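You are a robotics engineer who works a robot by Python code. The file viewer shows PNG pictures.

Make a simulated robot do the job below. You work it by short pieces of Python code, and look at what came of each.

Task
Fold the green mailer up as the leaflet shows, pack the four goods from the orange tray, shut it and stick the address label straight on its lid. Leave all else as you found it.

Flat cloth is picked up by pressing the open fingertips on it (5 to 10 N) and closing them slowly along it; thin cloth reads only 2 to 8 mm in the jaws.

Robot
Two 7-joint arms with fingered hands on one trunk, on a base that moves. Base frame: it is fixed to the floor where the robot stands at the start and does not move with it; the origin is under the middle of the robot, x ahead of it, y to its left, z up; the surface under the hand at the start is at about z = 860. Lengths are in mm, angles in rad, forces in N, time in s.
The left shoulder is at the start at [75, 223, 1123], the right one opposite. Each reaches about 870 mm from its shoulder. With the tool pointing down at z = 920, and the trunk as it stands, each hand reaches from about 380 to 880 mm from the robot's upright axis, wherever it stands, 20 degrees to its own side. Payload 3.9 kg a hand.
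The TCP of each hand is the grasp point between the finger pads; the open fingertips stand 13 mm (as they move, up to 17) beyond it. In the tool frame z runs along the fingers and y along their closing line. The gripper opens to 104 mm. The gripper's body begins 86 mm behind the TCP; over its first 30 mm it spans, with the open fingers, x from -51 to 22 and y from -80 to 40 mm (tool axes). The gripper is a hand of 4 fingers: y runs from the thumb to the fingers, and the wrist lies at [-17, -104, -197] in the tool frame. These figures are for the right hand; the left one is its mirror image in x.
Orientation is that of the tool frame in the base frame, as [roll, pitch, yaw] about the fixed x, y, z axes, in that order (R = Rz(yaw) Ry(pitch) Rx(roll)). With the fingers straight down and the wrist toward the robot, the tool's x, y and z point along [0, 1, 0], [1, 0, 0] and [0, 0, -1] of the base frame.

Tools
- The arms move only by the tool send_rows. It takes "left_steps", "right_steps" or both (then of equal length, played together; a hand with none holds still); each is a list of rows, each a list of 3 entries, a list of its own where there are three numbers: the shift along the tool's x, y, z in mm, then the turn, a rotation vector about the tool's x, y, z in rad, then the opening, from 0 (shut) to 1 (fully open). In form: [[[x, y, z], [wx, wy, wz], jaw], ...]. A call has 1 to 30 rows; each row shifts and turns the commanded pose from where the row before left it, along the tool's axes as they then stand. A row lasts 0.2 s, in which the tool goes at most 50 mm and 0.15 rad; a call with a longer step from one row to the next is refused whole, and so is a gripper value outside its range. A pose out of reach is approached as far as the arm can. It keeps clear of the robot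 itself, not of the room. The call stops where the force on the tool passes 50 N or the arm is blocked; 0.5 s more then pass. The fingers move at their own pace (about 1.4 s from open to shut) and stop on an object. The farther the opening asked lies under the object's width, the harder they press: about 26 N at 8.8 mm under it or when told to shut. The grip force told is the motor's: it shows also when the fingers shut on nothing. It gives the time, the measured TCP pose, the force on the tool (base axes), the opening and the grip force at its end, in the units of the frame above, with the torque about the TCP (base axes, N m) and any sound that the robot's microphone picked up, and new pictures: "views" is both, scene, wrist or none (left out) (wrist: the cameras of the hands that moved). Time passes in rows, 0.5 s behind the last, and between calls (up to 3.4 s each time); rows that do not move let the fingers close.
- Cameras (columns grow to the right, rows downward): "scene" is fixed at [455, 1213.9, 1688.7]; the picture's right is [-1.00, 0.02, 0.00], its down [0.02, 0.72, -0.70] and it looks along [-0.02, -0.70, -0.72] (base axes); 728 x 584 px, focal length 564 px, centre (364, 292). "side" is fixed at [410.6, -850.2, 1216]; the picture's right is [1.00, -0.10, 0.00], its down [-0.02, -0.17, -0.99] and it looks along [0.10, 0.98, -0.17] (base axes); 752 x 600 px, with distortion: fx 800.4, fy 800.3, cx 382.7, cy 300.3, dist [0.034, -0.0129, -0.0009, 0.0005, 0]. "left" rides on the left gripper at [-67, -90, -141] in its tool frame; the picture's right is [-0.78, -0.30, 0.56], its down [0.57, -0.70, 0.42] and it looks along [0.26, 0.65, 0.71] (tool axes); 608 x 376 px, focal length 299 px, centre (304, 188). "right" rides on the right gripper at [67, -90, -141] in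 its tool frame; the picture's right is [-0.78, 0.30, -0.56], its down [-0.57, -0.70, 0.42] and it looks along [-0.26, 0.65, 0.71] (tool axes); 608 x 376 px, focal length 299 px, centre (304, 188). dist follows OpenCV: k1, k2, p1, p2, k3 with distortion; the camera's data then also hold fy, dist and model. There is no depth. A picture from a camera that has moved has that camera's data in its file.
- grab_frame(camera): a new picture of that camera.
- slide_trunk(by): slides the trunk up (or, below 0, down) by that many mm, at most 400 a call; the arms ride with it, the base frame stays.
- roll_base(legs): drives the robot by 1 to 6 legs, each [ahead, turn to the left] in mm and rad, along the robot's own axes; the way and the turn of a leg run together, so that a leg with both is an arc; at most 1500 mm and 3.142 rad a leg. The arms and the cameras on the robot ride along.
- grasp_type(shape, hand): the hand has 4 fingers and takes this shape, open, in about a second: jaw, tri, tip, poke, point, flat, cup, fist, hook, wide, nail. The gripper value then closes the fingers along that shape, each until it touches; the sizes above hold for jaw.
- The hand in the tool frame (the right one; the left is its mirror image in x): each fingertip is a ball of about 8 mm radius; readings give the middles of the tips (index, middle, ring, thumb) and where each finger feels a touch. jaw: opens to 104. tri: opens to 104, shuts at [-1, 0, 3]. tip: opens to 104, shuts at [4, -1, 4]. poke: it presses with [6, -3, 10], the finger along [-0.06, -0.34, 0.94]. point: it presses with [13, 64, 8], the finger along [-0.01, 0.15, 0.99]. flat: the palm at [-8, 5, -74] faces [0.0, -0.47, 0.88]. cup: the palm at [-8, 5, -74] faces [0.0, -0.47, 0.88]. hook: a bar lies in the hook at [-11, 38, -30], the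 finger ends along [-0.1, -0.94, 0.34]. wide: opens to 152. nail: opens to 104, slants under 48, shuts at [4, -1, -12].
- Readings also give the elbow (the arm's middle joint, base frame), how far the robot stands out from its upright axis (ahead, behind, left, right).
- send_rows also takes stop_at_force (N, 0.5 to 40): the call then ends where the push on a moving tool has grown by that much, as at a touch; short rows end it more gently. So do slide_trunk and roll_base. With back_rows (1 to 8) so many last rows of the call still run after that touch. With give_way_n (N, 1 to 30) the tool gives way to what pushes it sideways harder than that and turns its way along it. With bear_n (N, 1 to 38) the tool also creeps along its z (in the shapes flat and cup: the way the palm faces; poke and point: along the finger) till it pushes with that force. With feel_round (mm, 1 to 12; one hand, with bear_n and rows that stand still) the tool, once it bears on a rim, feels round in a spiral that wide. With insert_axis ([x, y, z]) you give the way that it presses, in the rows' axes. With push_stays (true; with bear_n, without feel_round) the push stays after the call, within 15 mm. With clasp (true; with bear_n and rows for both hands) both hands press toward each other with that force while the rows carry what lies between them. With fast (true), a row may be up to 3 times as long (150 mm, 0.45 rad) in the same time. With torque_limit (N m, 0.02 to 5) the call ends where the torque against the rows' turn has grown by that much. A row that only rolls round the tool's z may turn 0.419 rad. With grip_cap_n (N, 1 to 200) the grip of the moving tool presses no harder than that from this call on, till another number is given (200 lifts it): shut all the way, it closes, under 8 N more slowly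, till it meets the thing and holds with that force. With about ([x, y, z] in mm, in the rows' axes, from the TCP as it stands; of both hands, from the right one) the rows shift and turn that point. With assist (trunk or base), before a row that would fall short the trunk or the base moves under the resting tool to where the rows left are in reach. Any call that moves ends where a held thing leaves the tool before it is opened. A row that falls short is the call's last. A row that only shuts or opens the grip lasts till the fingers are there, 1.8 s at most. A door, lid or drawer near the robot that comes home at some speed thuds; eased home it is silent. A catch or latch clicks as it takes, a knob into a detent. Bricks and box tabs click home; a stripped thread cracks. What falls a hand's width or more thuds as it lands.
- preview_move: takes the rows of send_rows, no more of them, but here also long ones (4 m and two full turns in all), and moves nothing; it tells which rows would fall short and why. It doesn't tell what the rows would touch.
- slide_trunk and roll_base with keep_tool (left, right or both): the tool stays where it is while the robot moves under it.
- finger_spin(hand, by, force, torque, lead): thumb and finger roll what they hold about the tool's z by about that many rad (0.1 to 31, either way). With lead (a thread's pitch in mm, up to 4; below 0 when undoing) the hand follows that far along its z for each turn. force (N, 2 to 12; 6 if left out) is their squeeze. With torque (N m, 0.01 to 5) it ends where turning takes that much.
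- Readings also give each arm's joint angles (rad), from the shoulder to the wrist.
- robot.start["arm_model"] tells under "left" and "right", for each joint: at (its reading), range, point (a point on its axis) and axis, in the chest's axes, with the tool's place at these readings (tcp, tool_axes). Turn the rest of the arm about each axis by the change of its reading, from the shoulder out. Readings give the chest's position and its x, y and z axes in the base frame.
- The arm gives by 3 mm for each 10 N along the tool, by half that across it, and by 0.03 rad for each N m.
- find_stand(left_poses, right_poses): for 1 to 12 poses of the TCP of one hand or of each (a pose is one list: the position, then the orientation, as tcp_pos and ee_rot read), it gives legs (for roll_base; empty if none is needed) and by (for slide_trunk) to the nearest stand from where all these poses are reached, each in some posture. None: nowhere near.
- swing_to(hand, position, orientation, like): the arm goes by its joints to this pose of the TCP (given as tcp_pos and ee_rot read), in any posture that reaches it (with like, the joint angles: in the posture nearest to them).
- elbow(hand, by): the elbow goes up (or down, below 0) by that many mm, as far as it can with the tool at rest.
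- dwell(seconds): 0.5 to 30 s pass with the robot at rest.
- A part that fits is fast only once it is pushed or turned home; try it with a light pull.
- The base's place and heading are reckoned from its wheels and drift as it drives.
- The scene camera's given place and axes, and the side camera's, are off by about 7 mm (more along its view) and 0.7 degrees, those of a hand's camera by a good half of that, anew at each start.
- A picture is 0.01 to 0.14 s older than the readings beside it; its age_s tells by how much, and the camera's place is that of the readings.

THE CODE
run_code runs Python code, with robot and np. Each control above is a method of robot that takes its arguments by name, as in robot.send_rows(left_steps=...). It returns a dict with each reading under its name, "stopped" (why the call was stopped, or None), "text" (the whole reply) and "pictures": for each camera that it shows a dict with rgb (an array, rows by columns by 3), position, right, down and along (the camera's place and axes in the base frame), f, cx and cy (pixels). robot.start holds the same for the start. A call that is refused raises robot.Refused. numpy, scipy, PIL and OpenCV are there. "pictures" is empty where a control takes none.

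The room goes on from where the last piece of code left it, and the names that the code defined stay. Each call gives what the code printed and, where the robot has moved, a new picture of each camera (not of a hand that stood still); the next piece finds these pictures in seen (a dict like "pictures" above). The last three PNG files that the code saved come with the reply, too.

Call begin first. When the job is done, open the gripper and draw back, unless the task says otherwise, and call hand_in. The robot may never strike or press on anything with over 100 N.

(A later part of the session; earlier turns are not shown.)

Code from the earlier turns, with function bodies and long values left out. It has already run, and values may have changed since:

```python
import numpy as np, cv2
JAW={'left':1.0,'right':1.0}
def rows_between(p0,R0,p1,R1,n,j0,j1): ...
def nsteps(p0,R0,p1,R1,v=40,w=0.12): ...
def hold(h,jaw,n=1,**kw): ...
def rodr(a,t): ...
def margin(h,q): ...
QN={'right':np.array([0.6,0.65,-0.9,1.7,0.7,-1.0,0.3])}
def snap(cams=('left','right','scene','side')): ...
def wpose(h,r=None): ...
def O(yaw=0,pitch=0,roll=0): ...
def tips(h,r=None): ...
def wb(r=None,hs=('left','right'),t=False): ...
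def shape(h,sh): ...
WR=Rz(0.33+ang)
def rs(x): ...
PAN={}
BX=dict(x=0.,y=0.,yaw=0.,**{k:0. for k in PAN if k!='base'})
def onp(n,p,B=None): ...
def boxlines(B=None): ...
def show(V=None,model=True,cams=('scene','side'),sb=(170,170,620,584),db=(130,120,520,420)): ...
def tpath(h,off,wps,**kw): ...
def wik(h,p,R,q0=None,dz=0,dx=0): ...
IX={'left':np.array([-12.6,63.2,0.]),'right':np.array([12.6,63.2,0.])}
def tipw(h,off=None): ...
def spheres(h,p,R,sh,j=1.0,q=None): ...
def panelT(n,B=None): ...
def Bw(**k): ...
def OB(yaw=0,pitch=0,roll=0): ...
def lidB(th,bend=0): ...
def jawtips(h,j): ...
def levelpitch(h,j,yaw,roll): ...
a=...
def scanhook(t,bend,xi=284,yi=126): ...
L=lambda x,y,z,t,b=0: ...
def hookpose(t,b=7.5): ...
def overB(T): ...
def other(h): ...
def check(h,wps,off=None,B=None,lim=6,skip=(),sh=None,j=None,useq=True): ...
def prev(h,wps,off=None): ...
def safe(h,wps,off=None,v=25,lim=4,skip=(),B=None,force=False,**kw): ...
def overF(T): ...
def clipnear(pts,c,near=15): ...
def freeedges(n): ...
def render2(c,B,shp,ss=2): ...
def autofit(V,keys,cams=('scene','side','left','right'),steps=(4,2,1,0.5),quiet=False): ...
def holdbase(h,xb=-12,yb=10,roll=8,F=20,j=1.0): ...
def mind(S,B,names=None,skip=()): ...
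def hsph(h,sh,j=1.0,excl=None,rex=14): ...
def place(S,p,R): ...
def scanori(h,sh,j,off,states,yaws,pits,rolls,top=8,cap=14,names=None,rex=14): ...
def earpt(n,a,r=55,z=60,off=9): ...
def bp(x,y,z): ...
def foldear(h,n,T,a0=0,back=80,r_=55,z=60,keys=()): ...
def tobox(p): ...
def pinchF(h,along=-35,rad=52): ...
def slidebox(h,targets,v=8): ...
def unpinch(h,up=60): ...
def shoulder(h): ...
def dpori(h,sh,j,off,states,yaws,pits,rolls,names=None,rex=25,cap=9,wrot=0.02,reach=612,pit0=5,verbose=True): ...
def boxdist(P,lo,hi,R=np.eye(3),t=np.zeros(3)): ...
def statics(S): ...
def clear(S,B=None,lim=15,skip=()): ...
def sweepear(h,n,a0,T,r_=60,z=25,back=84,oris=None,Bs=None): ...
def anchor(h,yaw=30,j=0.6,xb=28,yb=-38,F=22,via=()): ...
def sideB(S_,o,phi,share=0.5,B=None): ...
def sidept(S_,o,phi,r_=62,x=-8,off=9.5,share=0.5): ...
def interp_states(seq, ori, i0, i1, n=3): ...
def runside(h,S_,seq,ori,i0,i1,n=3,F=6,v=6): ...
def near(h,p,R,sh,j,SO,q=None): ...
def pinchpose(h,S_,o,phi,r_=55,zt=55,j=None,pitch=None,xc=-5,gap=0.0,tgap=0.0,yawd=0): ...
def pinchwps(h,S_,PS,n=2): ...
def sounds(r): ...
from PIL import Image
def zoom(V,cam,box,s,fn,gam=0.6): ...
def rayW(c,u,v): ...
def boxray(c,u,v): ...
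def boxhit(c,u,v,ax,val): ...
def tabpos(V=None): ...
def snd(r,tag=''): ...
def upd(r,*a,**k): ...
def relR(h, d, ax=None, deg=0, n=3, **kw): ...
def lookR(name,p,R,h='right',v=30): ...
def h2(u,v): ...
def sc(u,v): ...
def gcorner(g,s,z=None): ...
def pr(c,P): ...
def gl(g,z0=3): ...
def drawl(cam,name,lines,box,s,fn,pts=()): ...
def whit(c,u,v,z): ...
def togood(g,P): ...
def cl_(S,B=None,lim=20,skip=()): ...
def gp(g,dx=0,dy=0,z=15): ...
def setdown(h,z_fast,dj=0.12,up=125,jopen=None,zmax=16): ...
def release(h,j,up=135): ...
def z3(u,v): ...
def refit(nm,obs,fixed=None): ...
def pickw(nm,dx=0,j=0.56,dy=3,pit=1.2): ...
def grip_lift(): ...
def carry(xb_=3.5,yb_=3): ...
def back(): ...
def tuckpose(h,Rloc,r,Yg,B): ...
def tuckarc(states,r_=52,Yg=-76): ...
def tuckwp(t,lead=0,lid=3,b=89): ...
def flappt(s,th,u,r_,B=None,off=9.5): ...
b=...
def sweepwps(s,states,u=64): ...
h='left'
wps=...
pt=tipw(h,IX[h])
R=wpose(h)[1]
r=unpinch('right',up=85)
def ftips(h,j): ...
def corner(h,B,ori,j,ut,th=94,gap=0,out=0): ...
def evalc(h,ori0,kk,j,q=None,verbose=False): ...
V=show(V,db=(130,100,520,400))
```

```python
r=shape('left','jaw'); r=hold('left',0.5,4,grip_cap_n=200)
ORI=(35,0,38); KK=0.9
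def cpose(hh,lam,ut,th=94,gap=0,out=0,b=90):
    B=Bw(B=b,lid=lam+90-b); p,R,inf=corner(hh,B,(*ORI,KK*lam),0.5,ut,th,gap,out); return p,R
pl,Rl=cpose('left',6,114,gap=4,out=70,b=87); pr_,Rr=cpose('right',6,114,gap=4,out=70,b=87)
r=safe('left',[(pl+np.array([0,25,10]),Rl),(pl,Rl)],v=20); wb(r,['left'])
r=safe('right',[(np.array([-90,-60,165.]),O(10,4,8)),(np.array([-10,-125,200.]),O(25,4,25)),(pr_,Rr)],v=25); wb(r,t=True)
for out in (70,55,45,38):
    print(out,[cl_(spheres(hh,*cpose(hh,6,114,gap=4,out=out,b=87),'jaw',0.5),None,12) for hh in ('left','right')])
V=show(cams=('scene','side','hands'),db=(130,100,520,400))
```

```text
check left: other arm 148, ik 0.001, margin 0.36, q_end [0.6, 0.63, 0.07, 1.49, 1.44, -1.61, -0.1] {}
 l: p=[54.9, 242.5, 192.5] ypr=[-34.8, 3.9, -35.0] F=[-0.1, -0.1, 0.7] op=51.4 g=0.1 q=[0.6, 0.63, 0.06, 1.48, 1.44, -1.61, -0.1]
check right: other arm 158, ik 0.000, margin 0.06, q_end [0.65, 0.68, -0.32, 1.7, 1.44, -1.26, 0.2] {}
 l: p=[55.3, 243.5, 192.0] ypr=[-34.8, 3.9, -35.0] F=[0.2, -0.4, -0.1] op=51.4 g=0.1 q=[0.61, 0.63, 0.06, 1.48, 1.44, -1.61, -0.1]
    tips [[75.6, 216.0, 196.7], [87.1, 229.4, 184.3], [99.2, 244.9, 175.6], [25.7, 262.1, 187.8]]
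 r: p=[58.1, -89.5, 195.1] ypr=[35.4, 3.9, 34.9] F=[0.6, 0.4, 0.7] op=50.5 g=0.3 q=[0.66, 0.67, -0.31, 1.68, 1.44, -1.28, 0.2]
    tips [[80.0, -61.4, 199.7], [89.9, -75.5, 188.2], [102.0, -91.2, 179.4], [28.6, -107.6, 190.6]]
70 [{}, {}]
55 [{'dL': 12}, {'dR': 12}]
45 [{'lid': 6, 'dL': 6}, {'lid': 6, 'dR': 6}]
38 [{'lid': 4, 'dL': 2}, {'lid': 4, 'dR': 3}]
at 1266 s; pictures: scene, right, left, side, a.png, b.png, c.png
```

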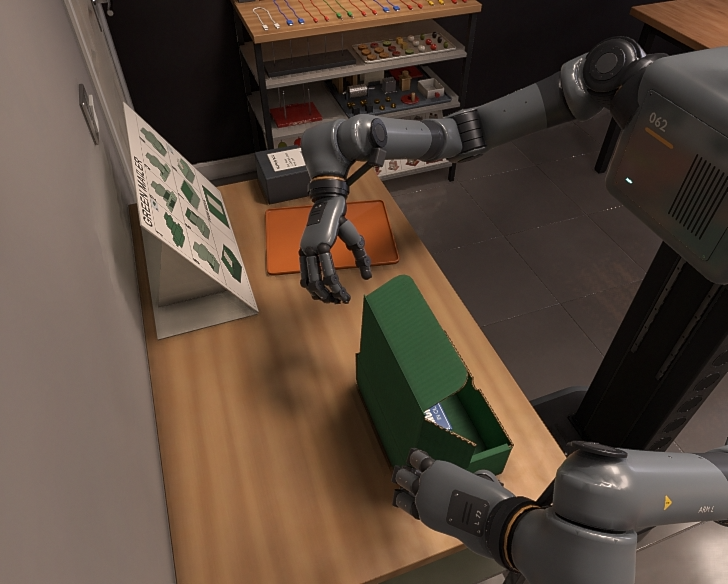

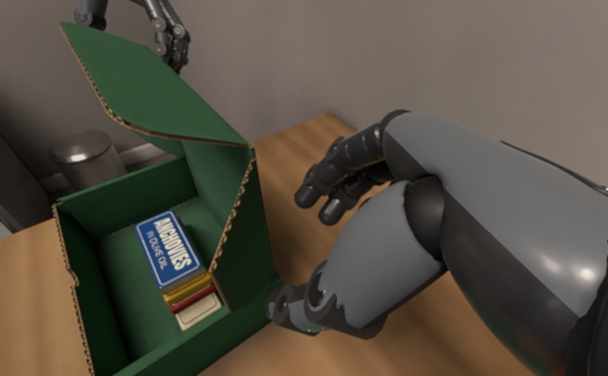

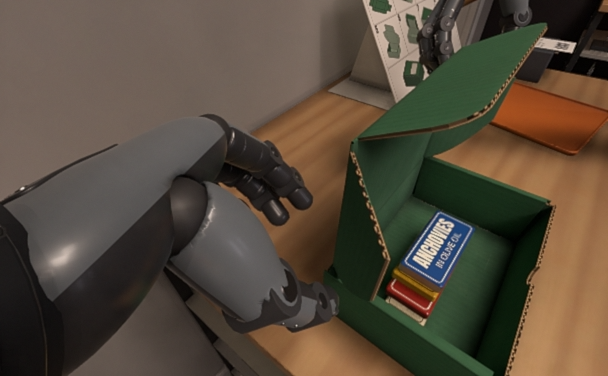

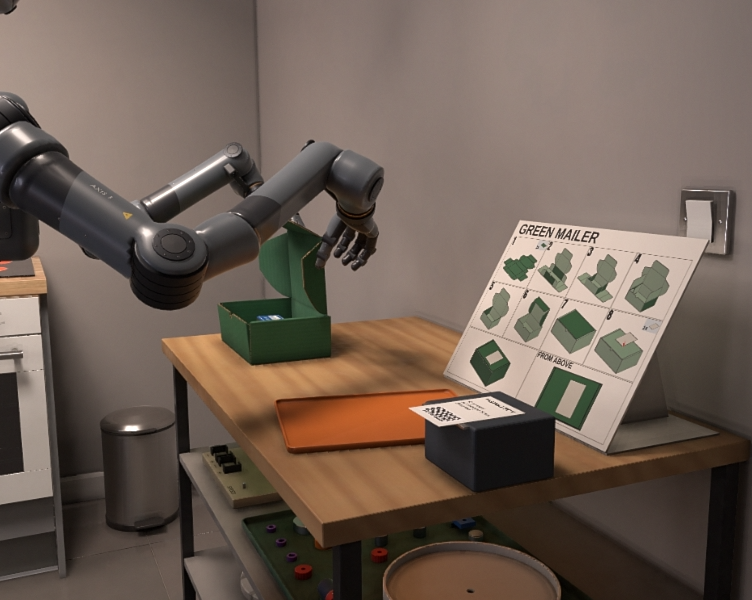

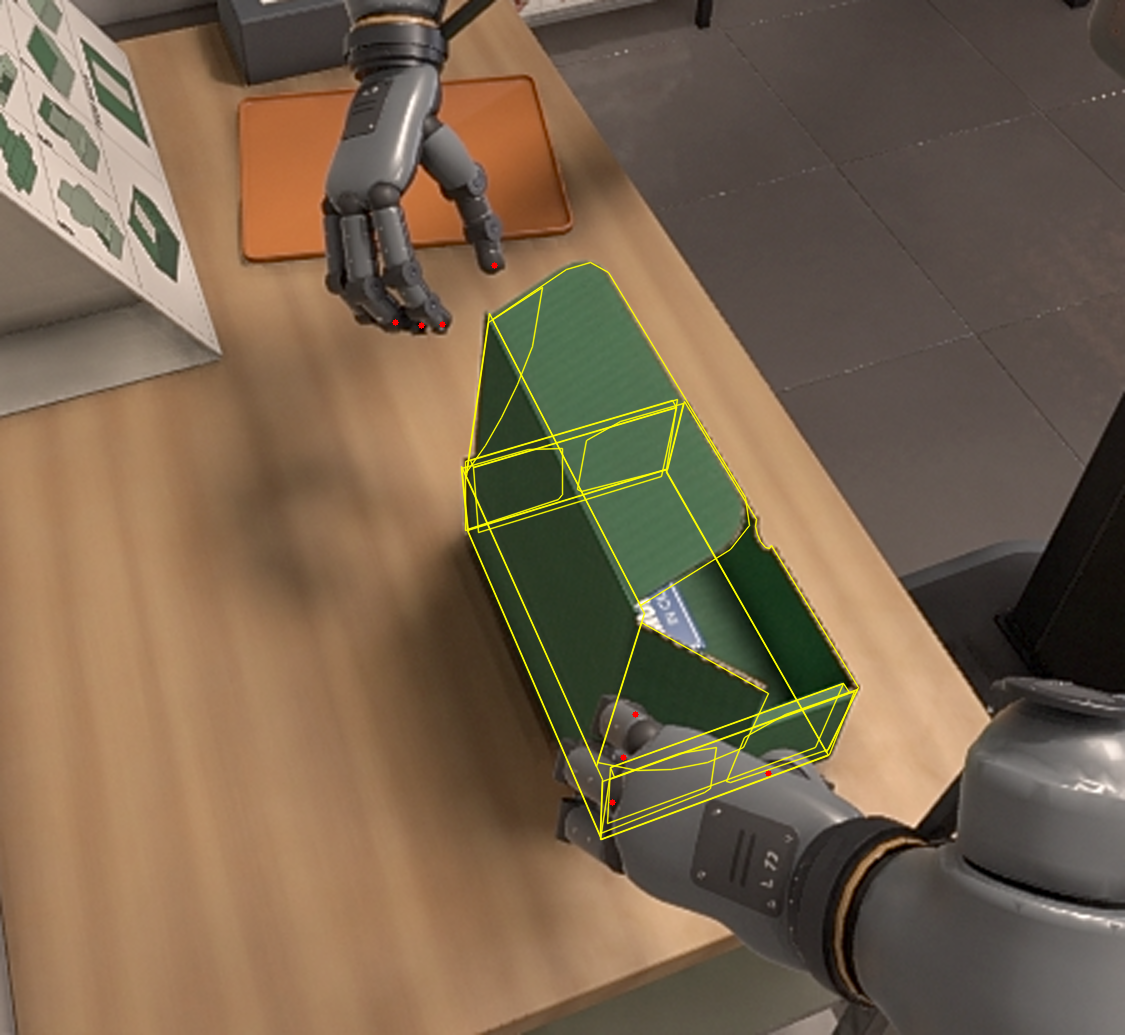

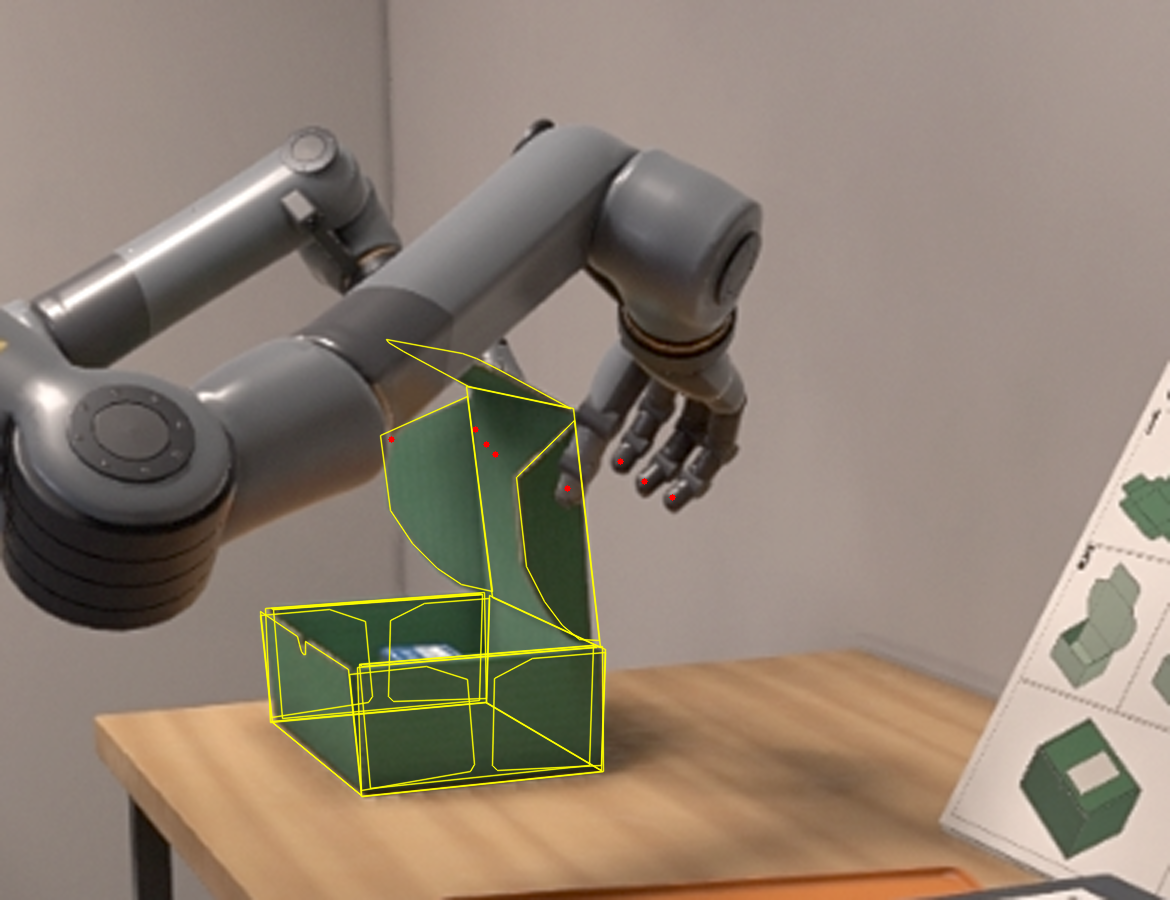

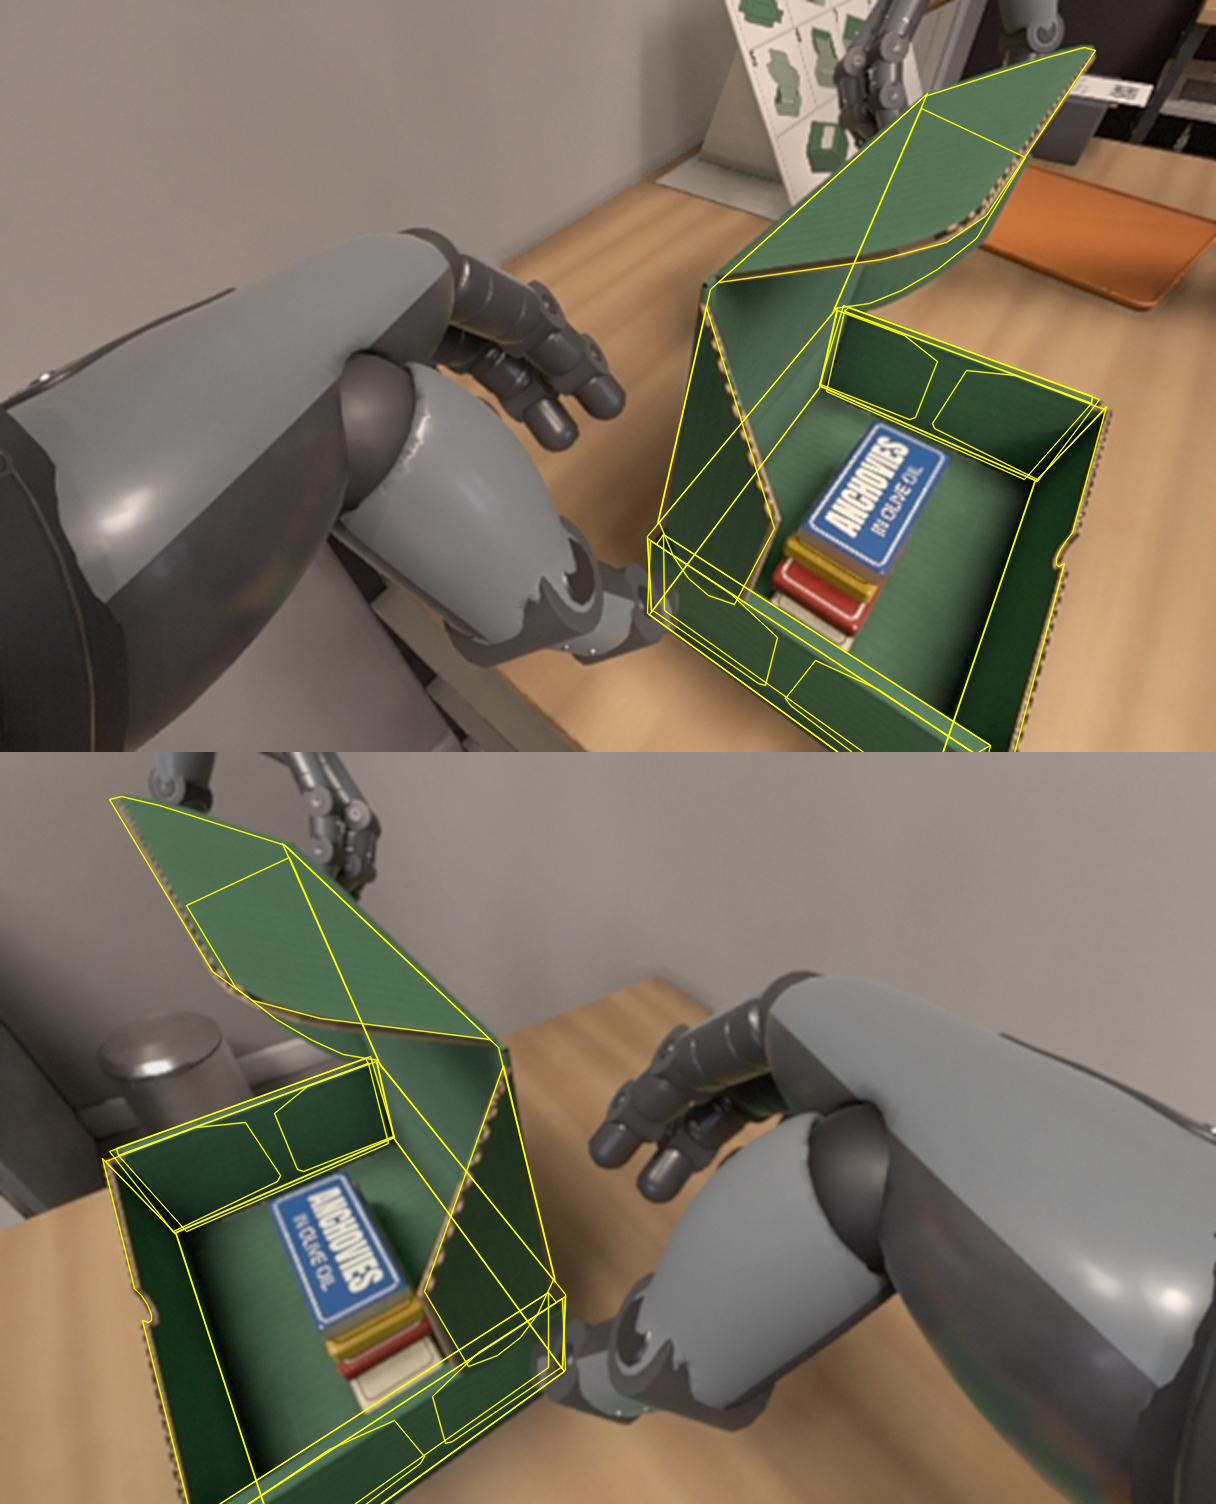

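```python
NOM={}
def path2(wl,wr,v=5,w=0.05,**kw):
    "both hands along nominal poses, relative to NOM"
    A=[];Bq=[]
    for a,b in zip(wl,wr):
        n=max(nsteps(*NOM['left'],*a,v,w),nsteps(*NOM['right'],*b,v,w))
        A+=rows_between(*NOM['left'],*a,n,JAW['left'],JAW['left']);Bq+=rows_between(*NOM['right'],*b,n,JAW['right'],JAW['right'])
        NOM['left']=a;NOM['right']=b
    for i in range(0,len(A),30):
        r=upd(robot.send_rows(left_steps=A[i:i+30],right_steps=Bq[i:i+30],**kw))
        if r['stopped']: print('STOP',r['stopped']);break
    return r
def cgo(*states,**kw):
    return path2([cpose('left',**s) for s in states],[cpose('right',**s) for s in states],**kw)
def rep(r):
    for hh in ('left','right'):
        p,R=wpose(hh,r); print('  ',hh[0],'err',np.round(p-NOM[hh][0],1),'F',np.round(WR.T@np.array(r[hh+'_contact_force']),1),'touch',[i for i,t in enumerate(r.get(hh+'_touch') or []) if t],'thumb',np.round(tobox(tips(hh,r)[3]),1))
for hh in ('left','right'): NOM[hh]=wpose(hh)
r=cgo(dict(lam=6,ut=114,gap=4,out=42,b=87),v=10); rep(r)
r=cgo(dict(lam=6,ut=113,gap=3,out=20,b=87),v=4); rep(r)
r=cgo(dict(lam=7,ut=112,gap=1,out=3,b=87),v=4); rep(r)
BX.update(dL=90,dR=90)
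V=snap(); autofit(V,['x','y','yaw','B','lid','dR','dL','tuck'])
V=show(V,cams=('scene','side','hands'),db=(130,100,520,400))
```

```text
l err [ 0.9 -0.1  0.5] F [ 0.3  0.4 -0.5] touch [] thumb [ 32.3 157.5 189. ]
   r err [ 0.1 -1.6 -1.6] F [-0.2 -0.5 -0.1] touch [] thumb [  31.4 -158.4  186.5]
   l err [ 0.1 -0.3 -0.2] F [-0.2  1.1  0.4] touch [3] thumb [ 30.7 135.2 187.2]
   r err [-0.6 -1.4 -0.3] F [-0.  -0.4  0.1] touch [3] thumb [  29.9 -136.2  186.7]
   l err [1.4 0.4 0.1] F [-0.1  1.3  0.7] touch [3] thumb [ 28.1 118.8 184.3]
   r err [-0.6 -1.7 -0.6] F [ 0.6 -1.7 -0.2] touch [3] thumb [  26.2 -119.4  184.4]
{'x': -6.0, 'y': 75.5, 'yaw': -0.8, 'B': 87.0, 'lid': 9.0, 'dR': 92.0, 'dL': 84.0, 'tuck': 55.5} -36683
at 1270 s; pictures: scene, right, left, side, a.png, b.png, c.png
```

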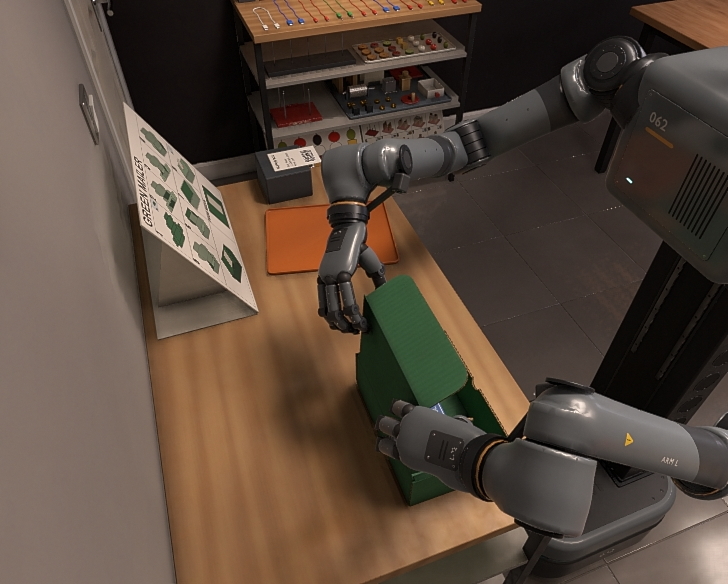

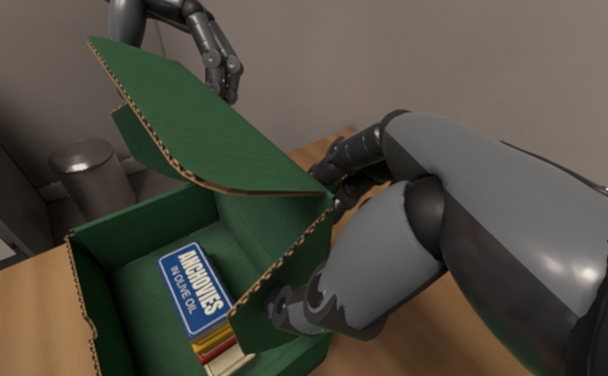

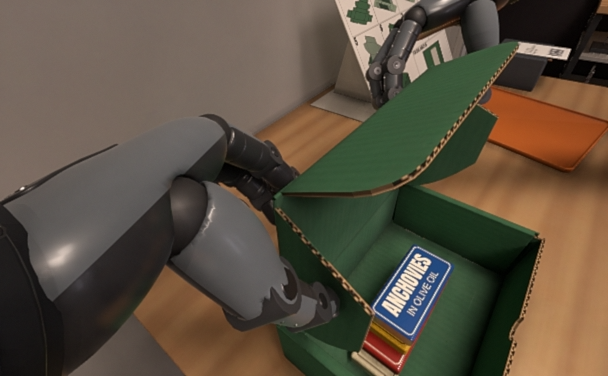

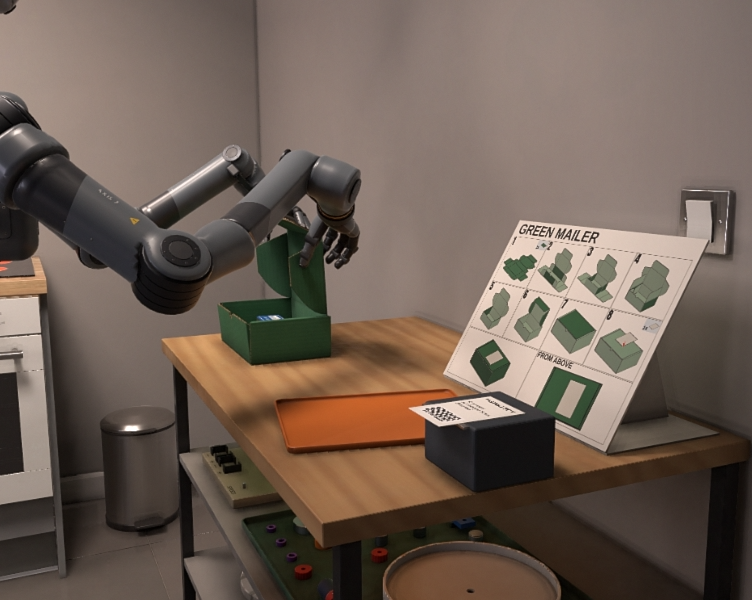

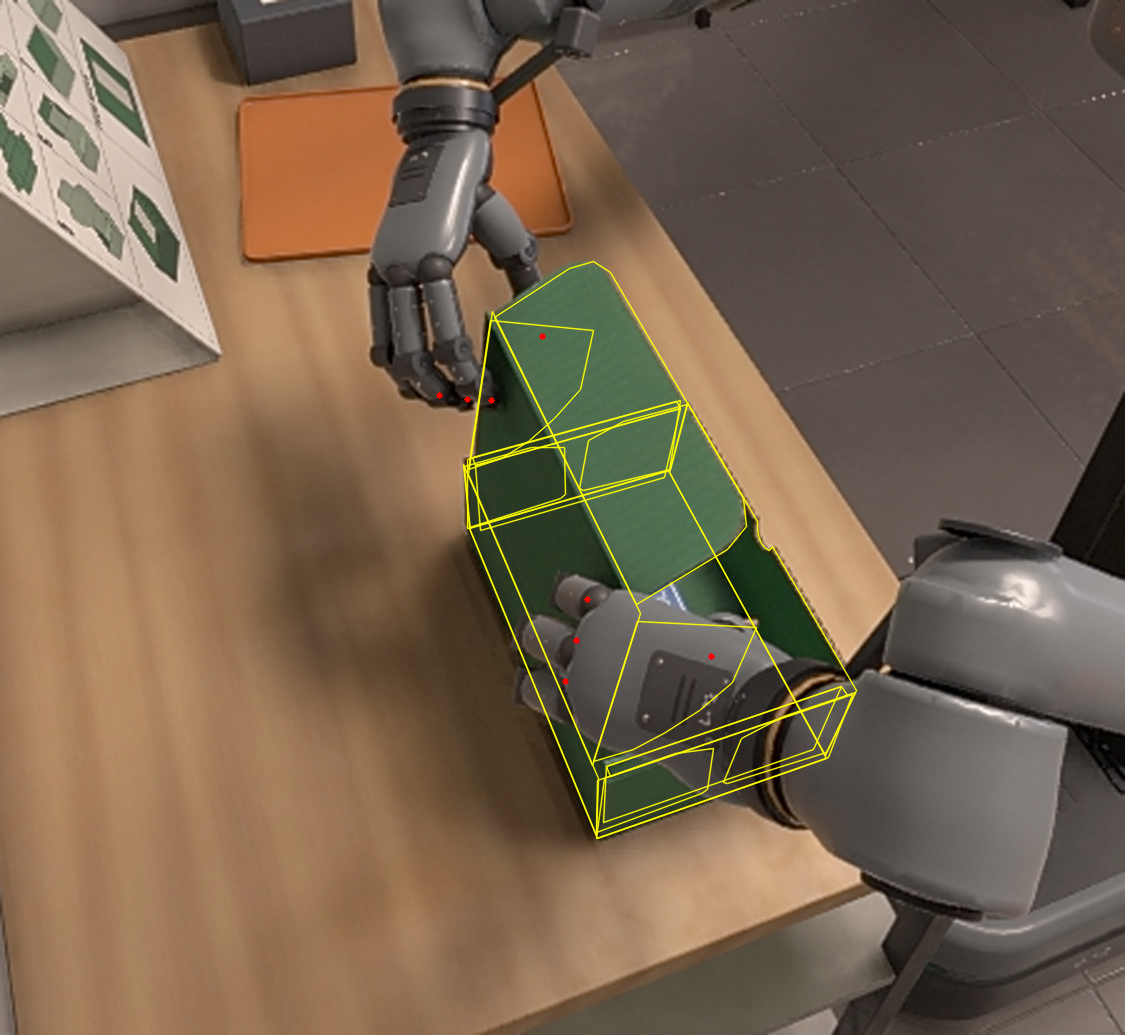

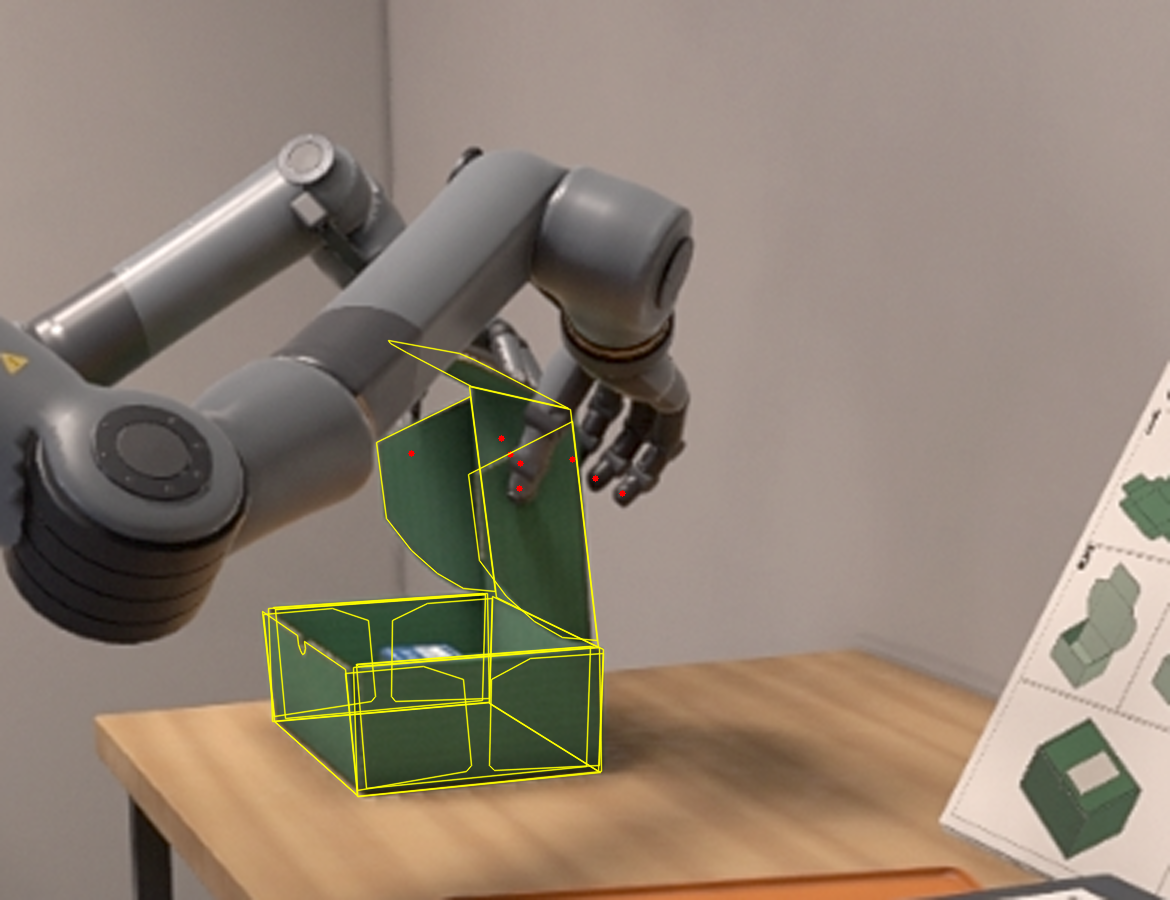

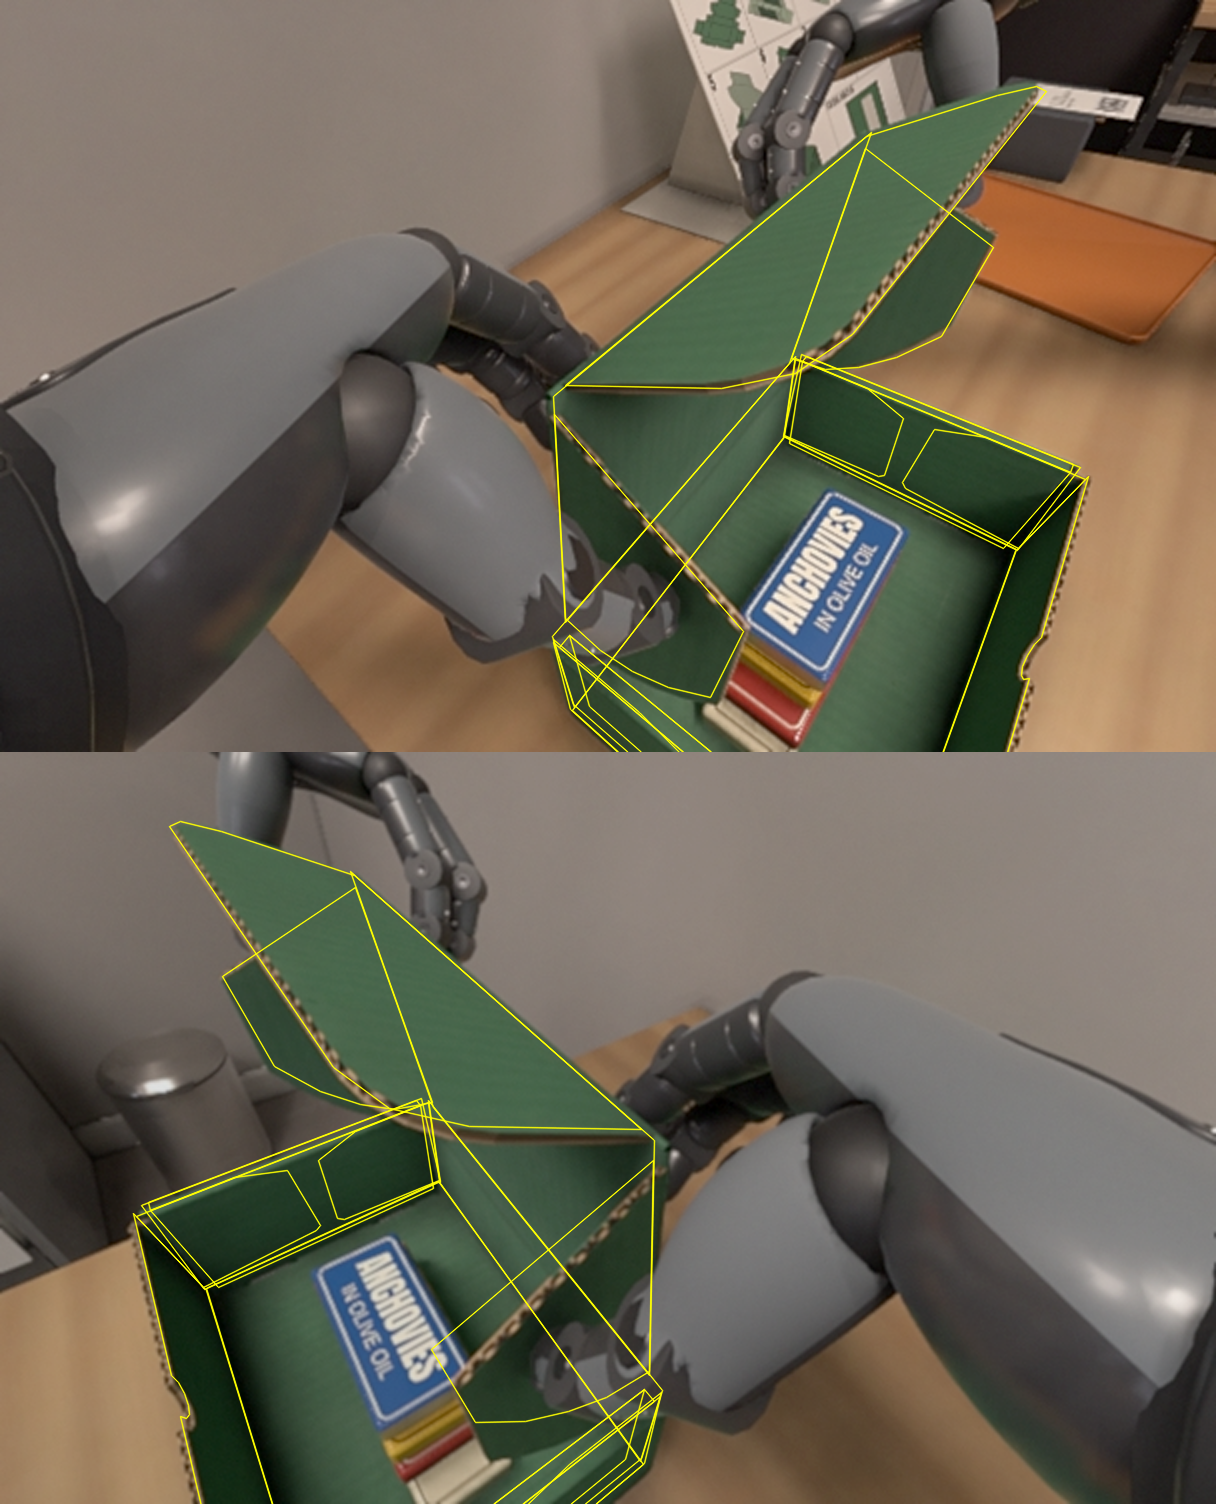

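```python
BX.update(yaw=0.2,x=-6,y=75.5,B=87,lid=9.5,dL=93,dR=93,tuck=55)
OUT={'left':-1.5,'right':-2.5}
def cgo(*states,**kw):
    f=lambda hh,s:cpose(hh,**{**s,'out':s.get('out',0)+OUT[hh]})
    return path2([f('left',s) for s in states],[f('right',s) for s in states],**kw)
r=cgo(dict(lam=8,ut=111,gap=0,b=87.5),v=3); rep(r)
V=snap()
L=boxlines()
a=drawl(V['left'],'left',L,(240,120,560,376),3,None); b=drawl(V['right'],'right',L,(40,120,360,376),3,None)
Image.fromarray(np.vstack([np.array(a),np.array(b)])).save('a.png')
zoom(V,'left',(240,120,560,376),4,'b.png'); zoom(V,'right',(40,120,360,376),4,'c.png')
```

```text
l err [1.  0.5 0.8] F [0.8 1.6 0.9] touch [0, 3] thumb [ 25.1 114.4 182.3]
   r err [-1.5 -2.9  1.1] F [-0.4 -2.3  0.6] touch [0, 3] thumb [  21.9 -114.9  183.9]
Traceback (most recent call last):
  File "code173", line 9, in <module>
    a=drawl(V['left'],'left',L,(240,120,560,376),3,None); b=drawl(V['right'],'right',L,(40,120,360,376),3,None)
  File "code126", line 36, in drawl
    for a,b in lines: d.line([f(a),f(b)],fill=(0,255,255),width=1)
        ^^^
ValueError: too many values to unpack (expected 2)
at 1272 s; pictures: scene, right, left, side
```

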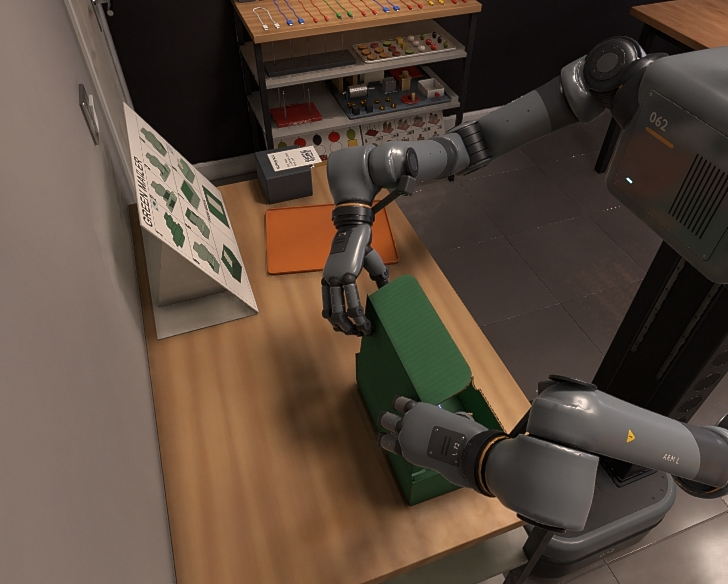

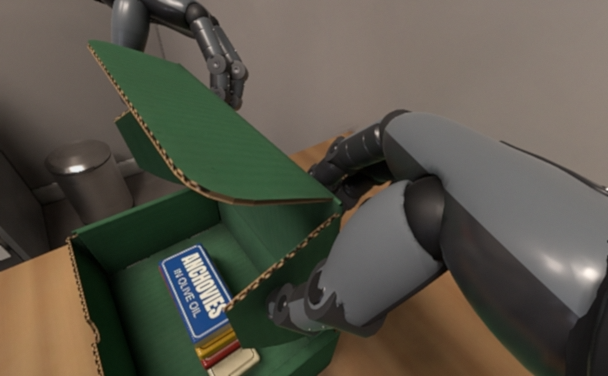

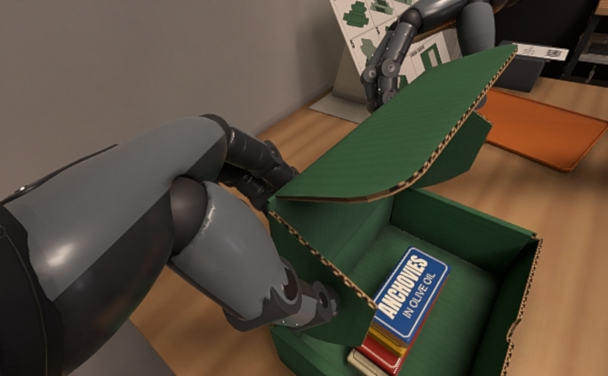

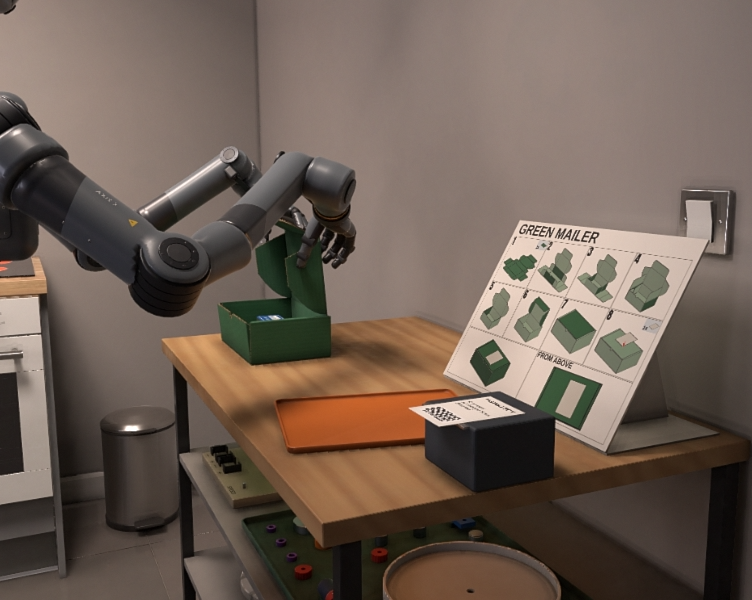

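```python
def segs(names,B=None):
    out=[]
    for n in names:
        P=onp(n,PAN[n]['poly'],B); out+=[(P[i],P[(i+1)%len(P)]) for i in range(len(P))]
    return out
BX.update(B=88,lid=10)
autofit(V,['lid','tuck'],cams=('scene','side'))
Bt=Bw(dL=90,dR=90)
L=segs(['lid','tuck','dL','dR','F','sL','sR'],Bt)
def gam(cam,g=0.65):
    c=dict(cam); c['rgb']=(255*(cam['rgb']/255.)**g).astype(np.uint8); return c
drawl(gam(V['left']),'left',L,(240,20,560,376),3.2,'a.png'); drawl(gam(V['right']),'right',L,(40,20,360,376),3.2,'b.png')
drawl(gam(V['side']),'side',L,(230,190,370,330),7,'c.png')
```

```text
{'lid': 9.5, 'tuck': 45.0} -16202
at 1272 s; pictures: a.png, b.png, c.png
```

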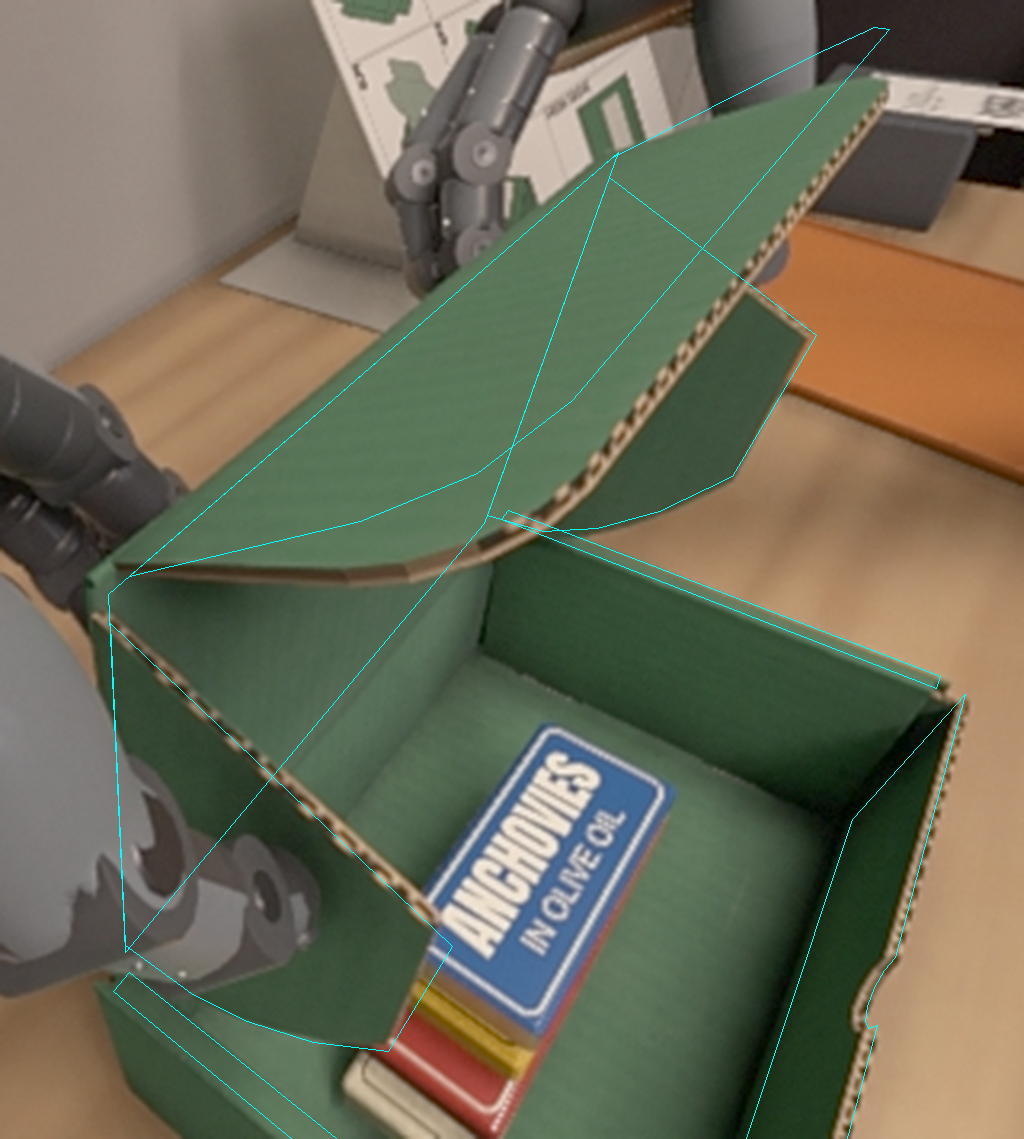

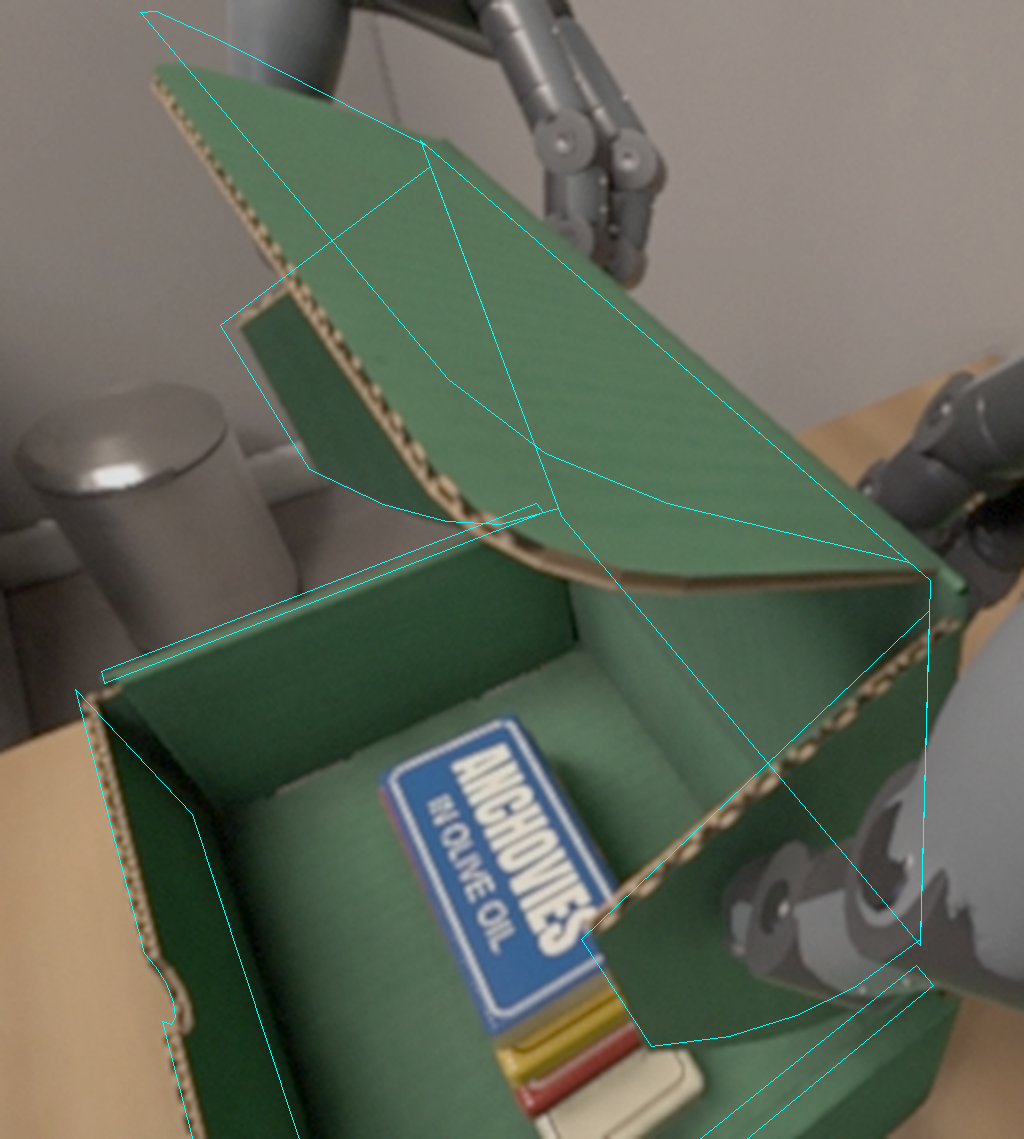

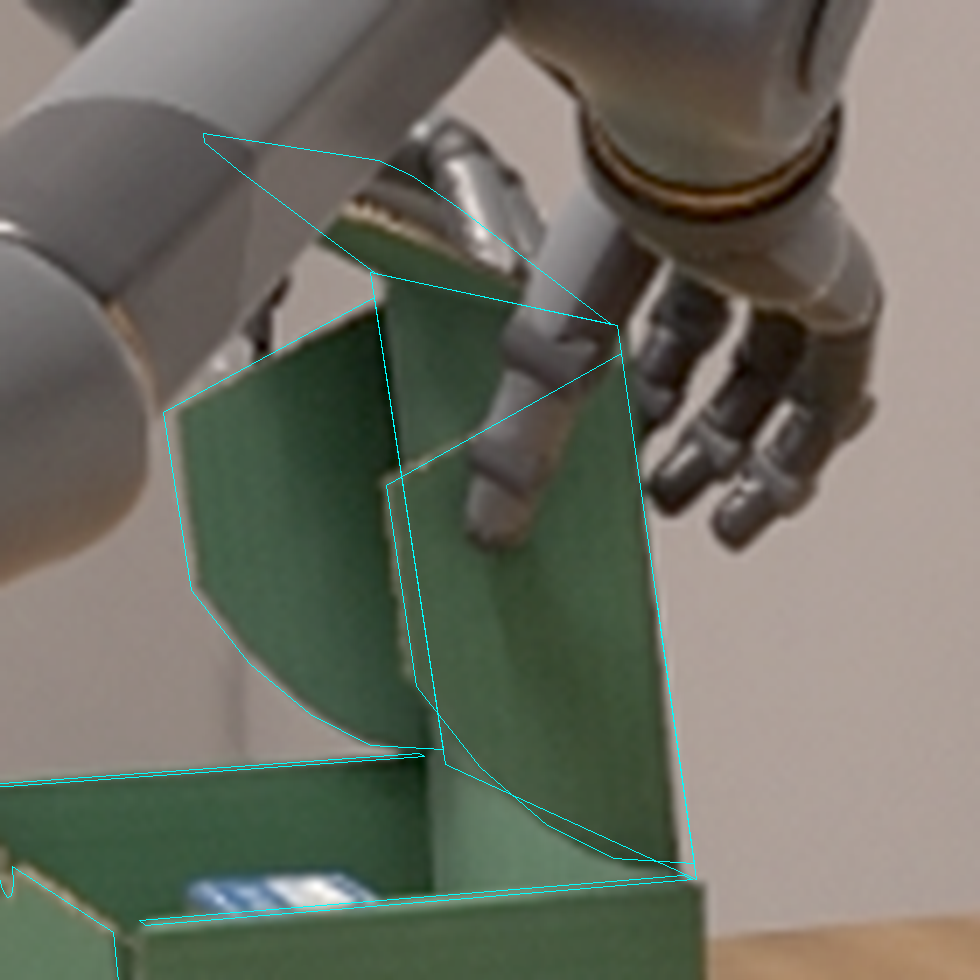

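```python
BX.update(tuck=55,dL=93,dR=93)
OUT={'left':-2.5,'right':-3}
for lam,ut in ((13,108),(18,106),(24,104.5),(30,103.5)):
    r=cgo(dict(lam=lam,ut=ut,b=89.5),v=3); print(lam); rep(r)
    if max(np.linalg.norm(r[k+'_contact_force']) for k in ('left','right'))>6.5: print('high force'); break
BX.update(B=89.5,lid=lam)
V=snap(); autofit(V,['x','y','lid'])
V=show(V,cams=('scene','side','hands'),db=(130,100,520,400))
```

```text
13
   l err [ 1.1  2.  -0.7] F [0.9 1.2 0.3] touch [0, 3] thumb [ 14.6 114.7 174.6]
   r err [-0.2 -2.7  0.7] F [-0.2 -1.8  1.1] touch [0, 3] thumb [  13.6 -114.1  176.1]
18
   l err [-0.3  2.2  0.2] F [0.1 2.4 1.8] touch [0, 3] thumb [  6.1 114.8 166.6]
   r err [-0.1 -3.1  0.3] F [-1.1 -0.7  1.2] touch [3] thumb [   5.4 -115.4  166.9]
24
   l err [0.3 0.1 0.1] F [0.6 2.  1.4] touch [0, 3] thumb [ -3.9 113.1 156.9]
   r err [-0.5 -2.2  0.1] F [-0.  -1.7  1.5] touch [0, 3] thumb [  -3.1 -114.6  157.2]
30
   l err [ 0.5  0.3 -0.6] F [0.7 1.2 1.9] touch [0, 3] thumb [-10.3 113.6 146. ]
   r err [ 0.1 -1.5 -1.7] F [-0.2 -1.4  1.3] touch [0, 3] thumb [  -9.8 -113.8  145.7]
{'x': -5.5, 'y': 74.5, 'lid': 30.0} -41900
at 1277 s; pictures: scene, right, left, side, a.png, b.png, c.png
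```

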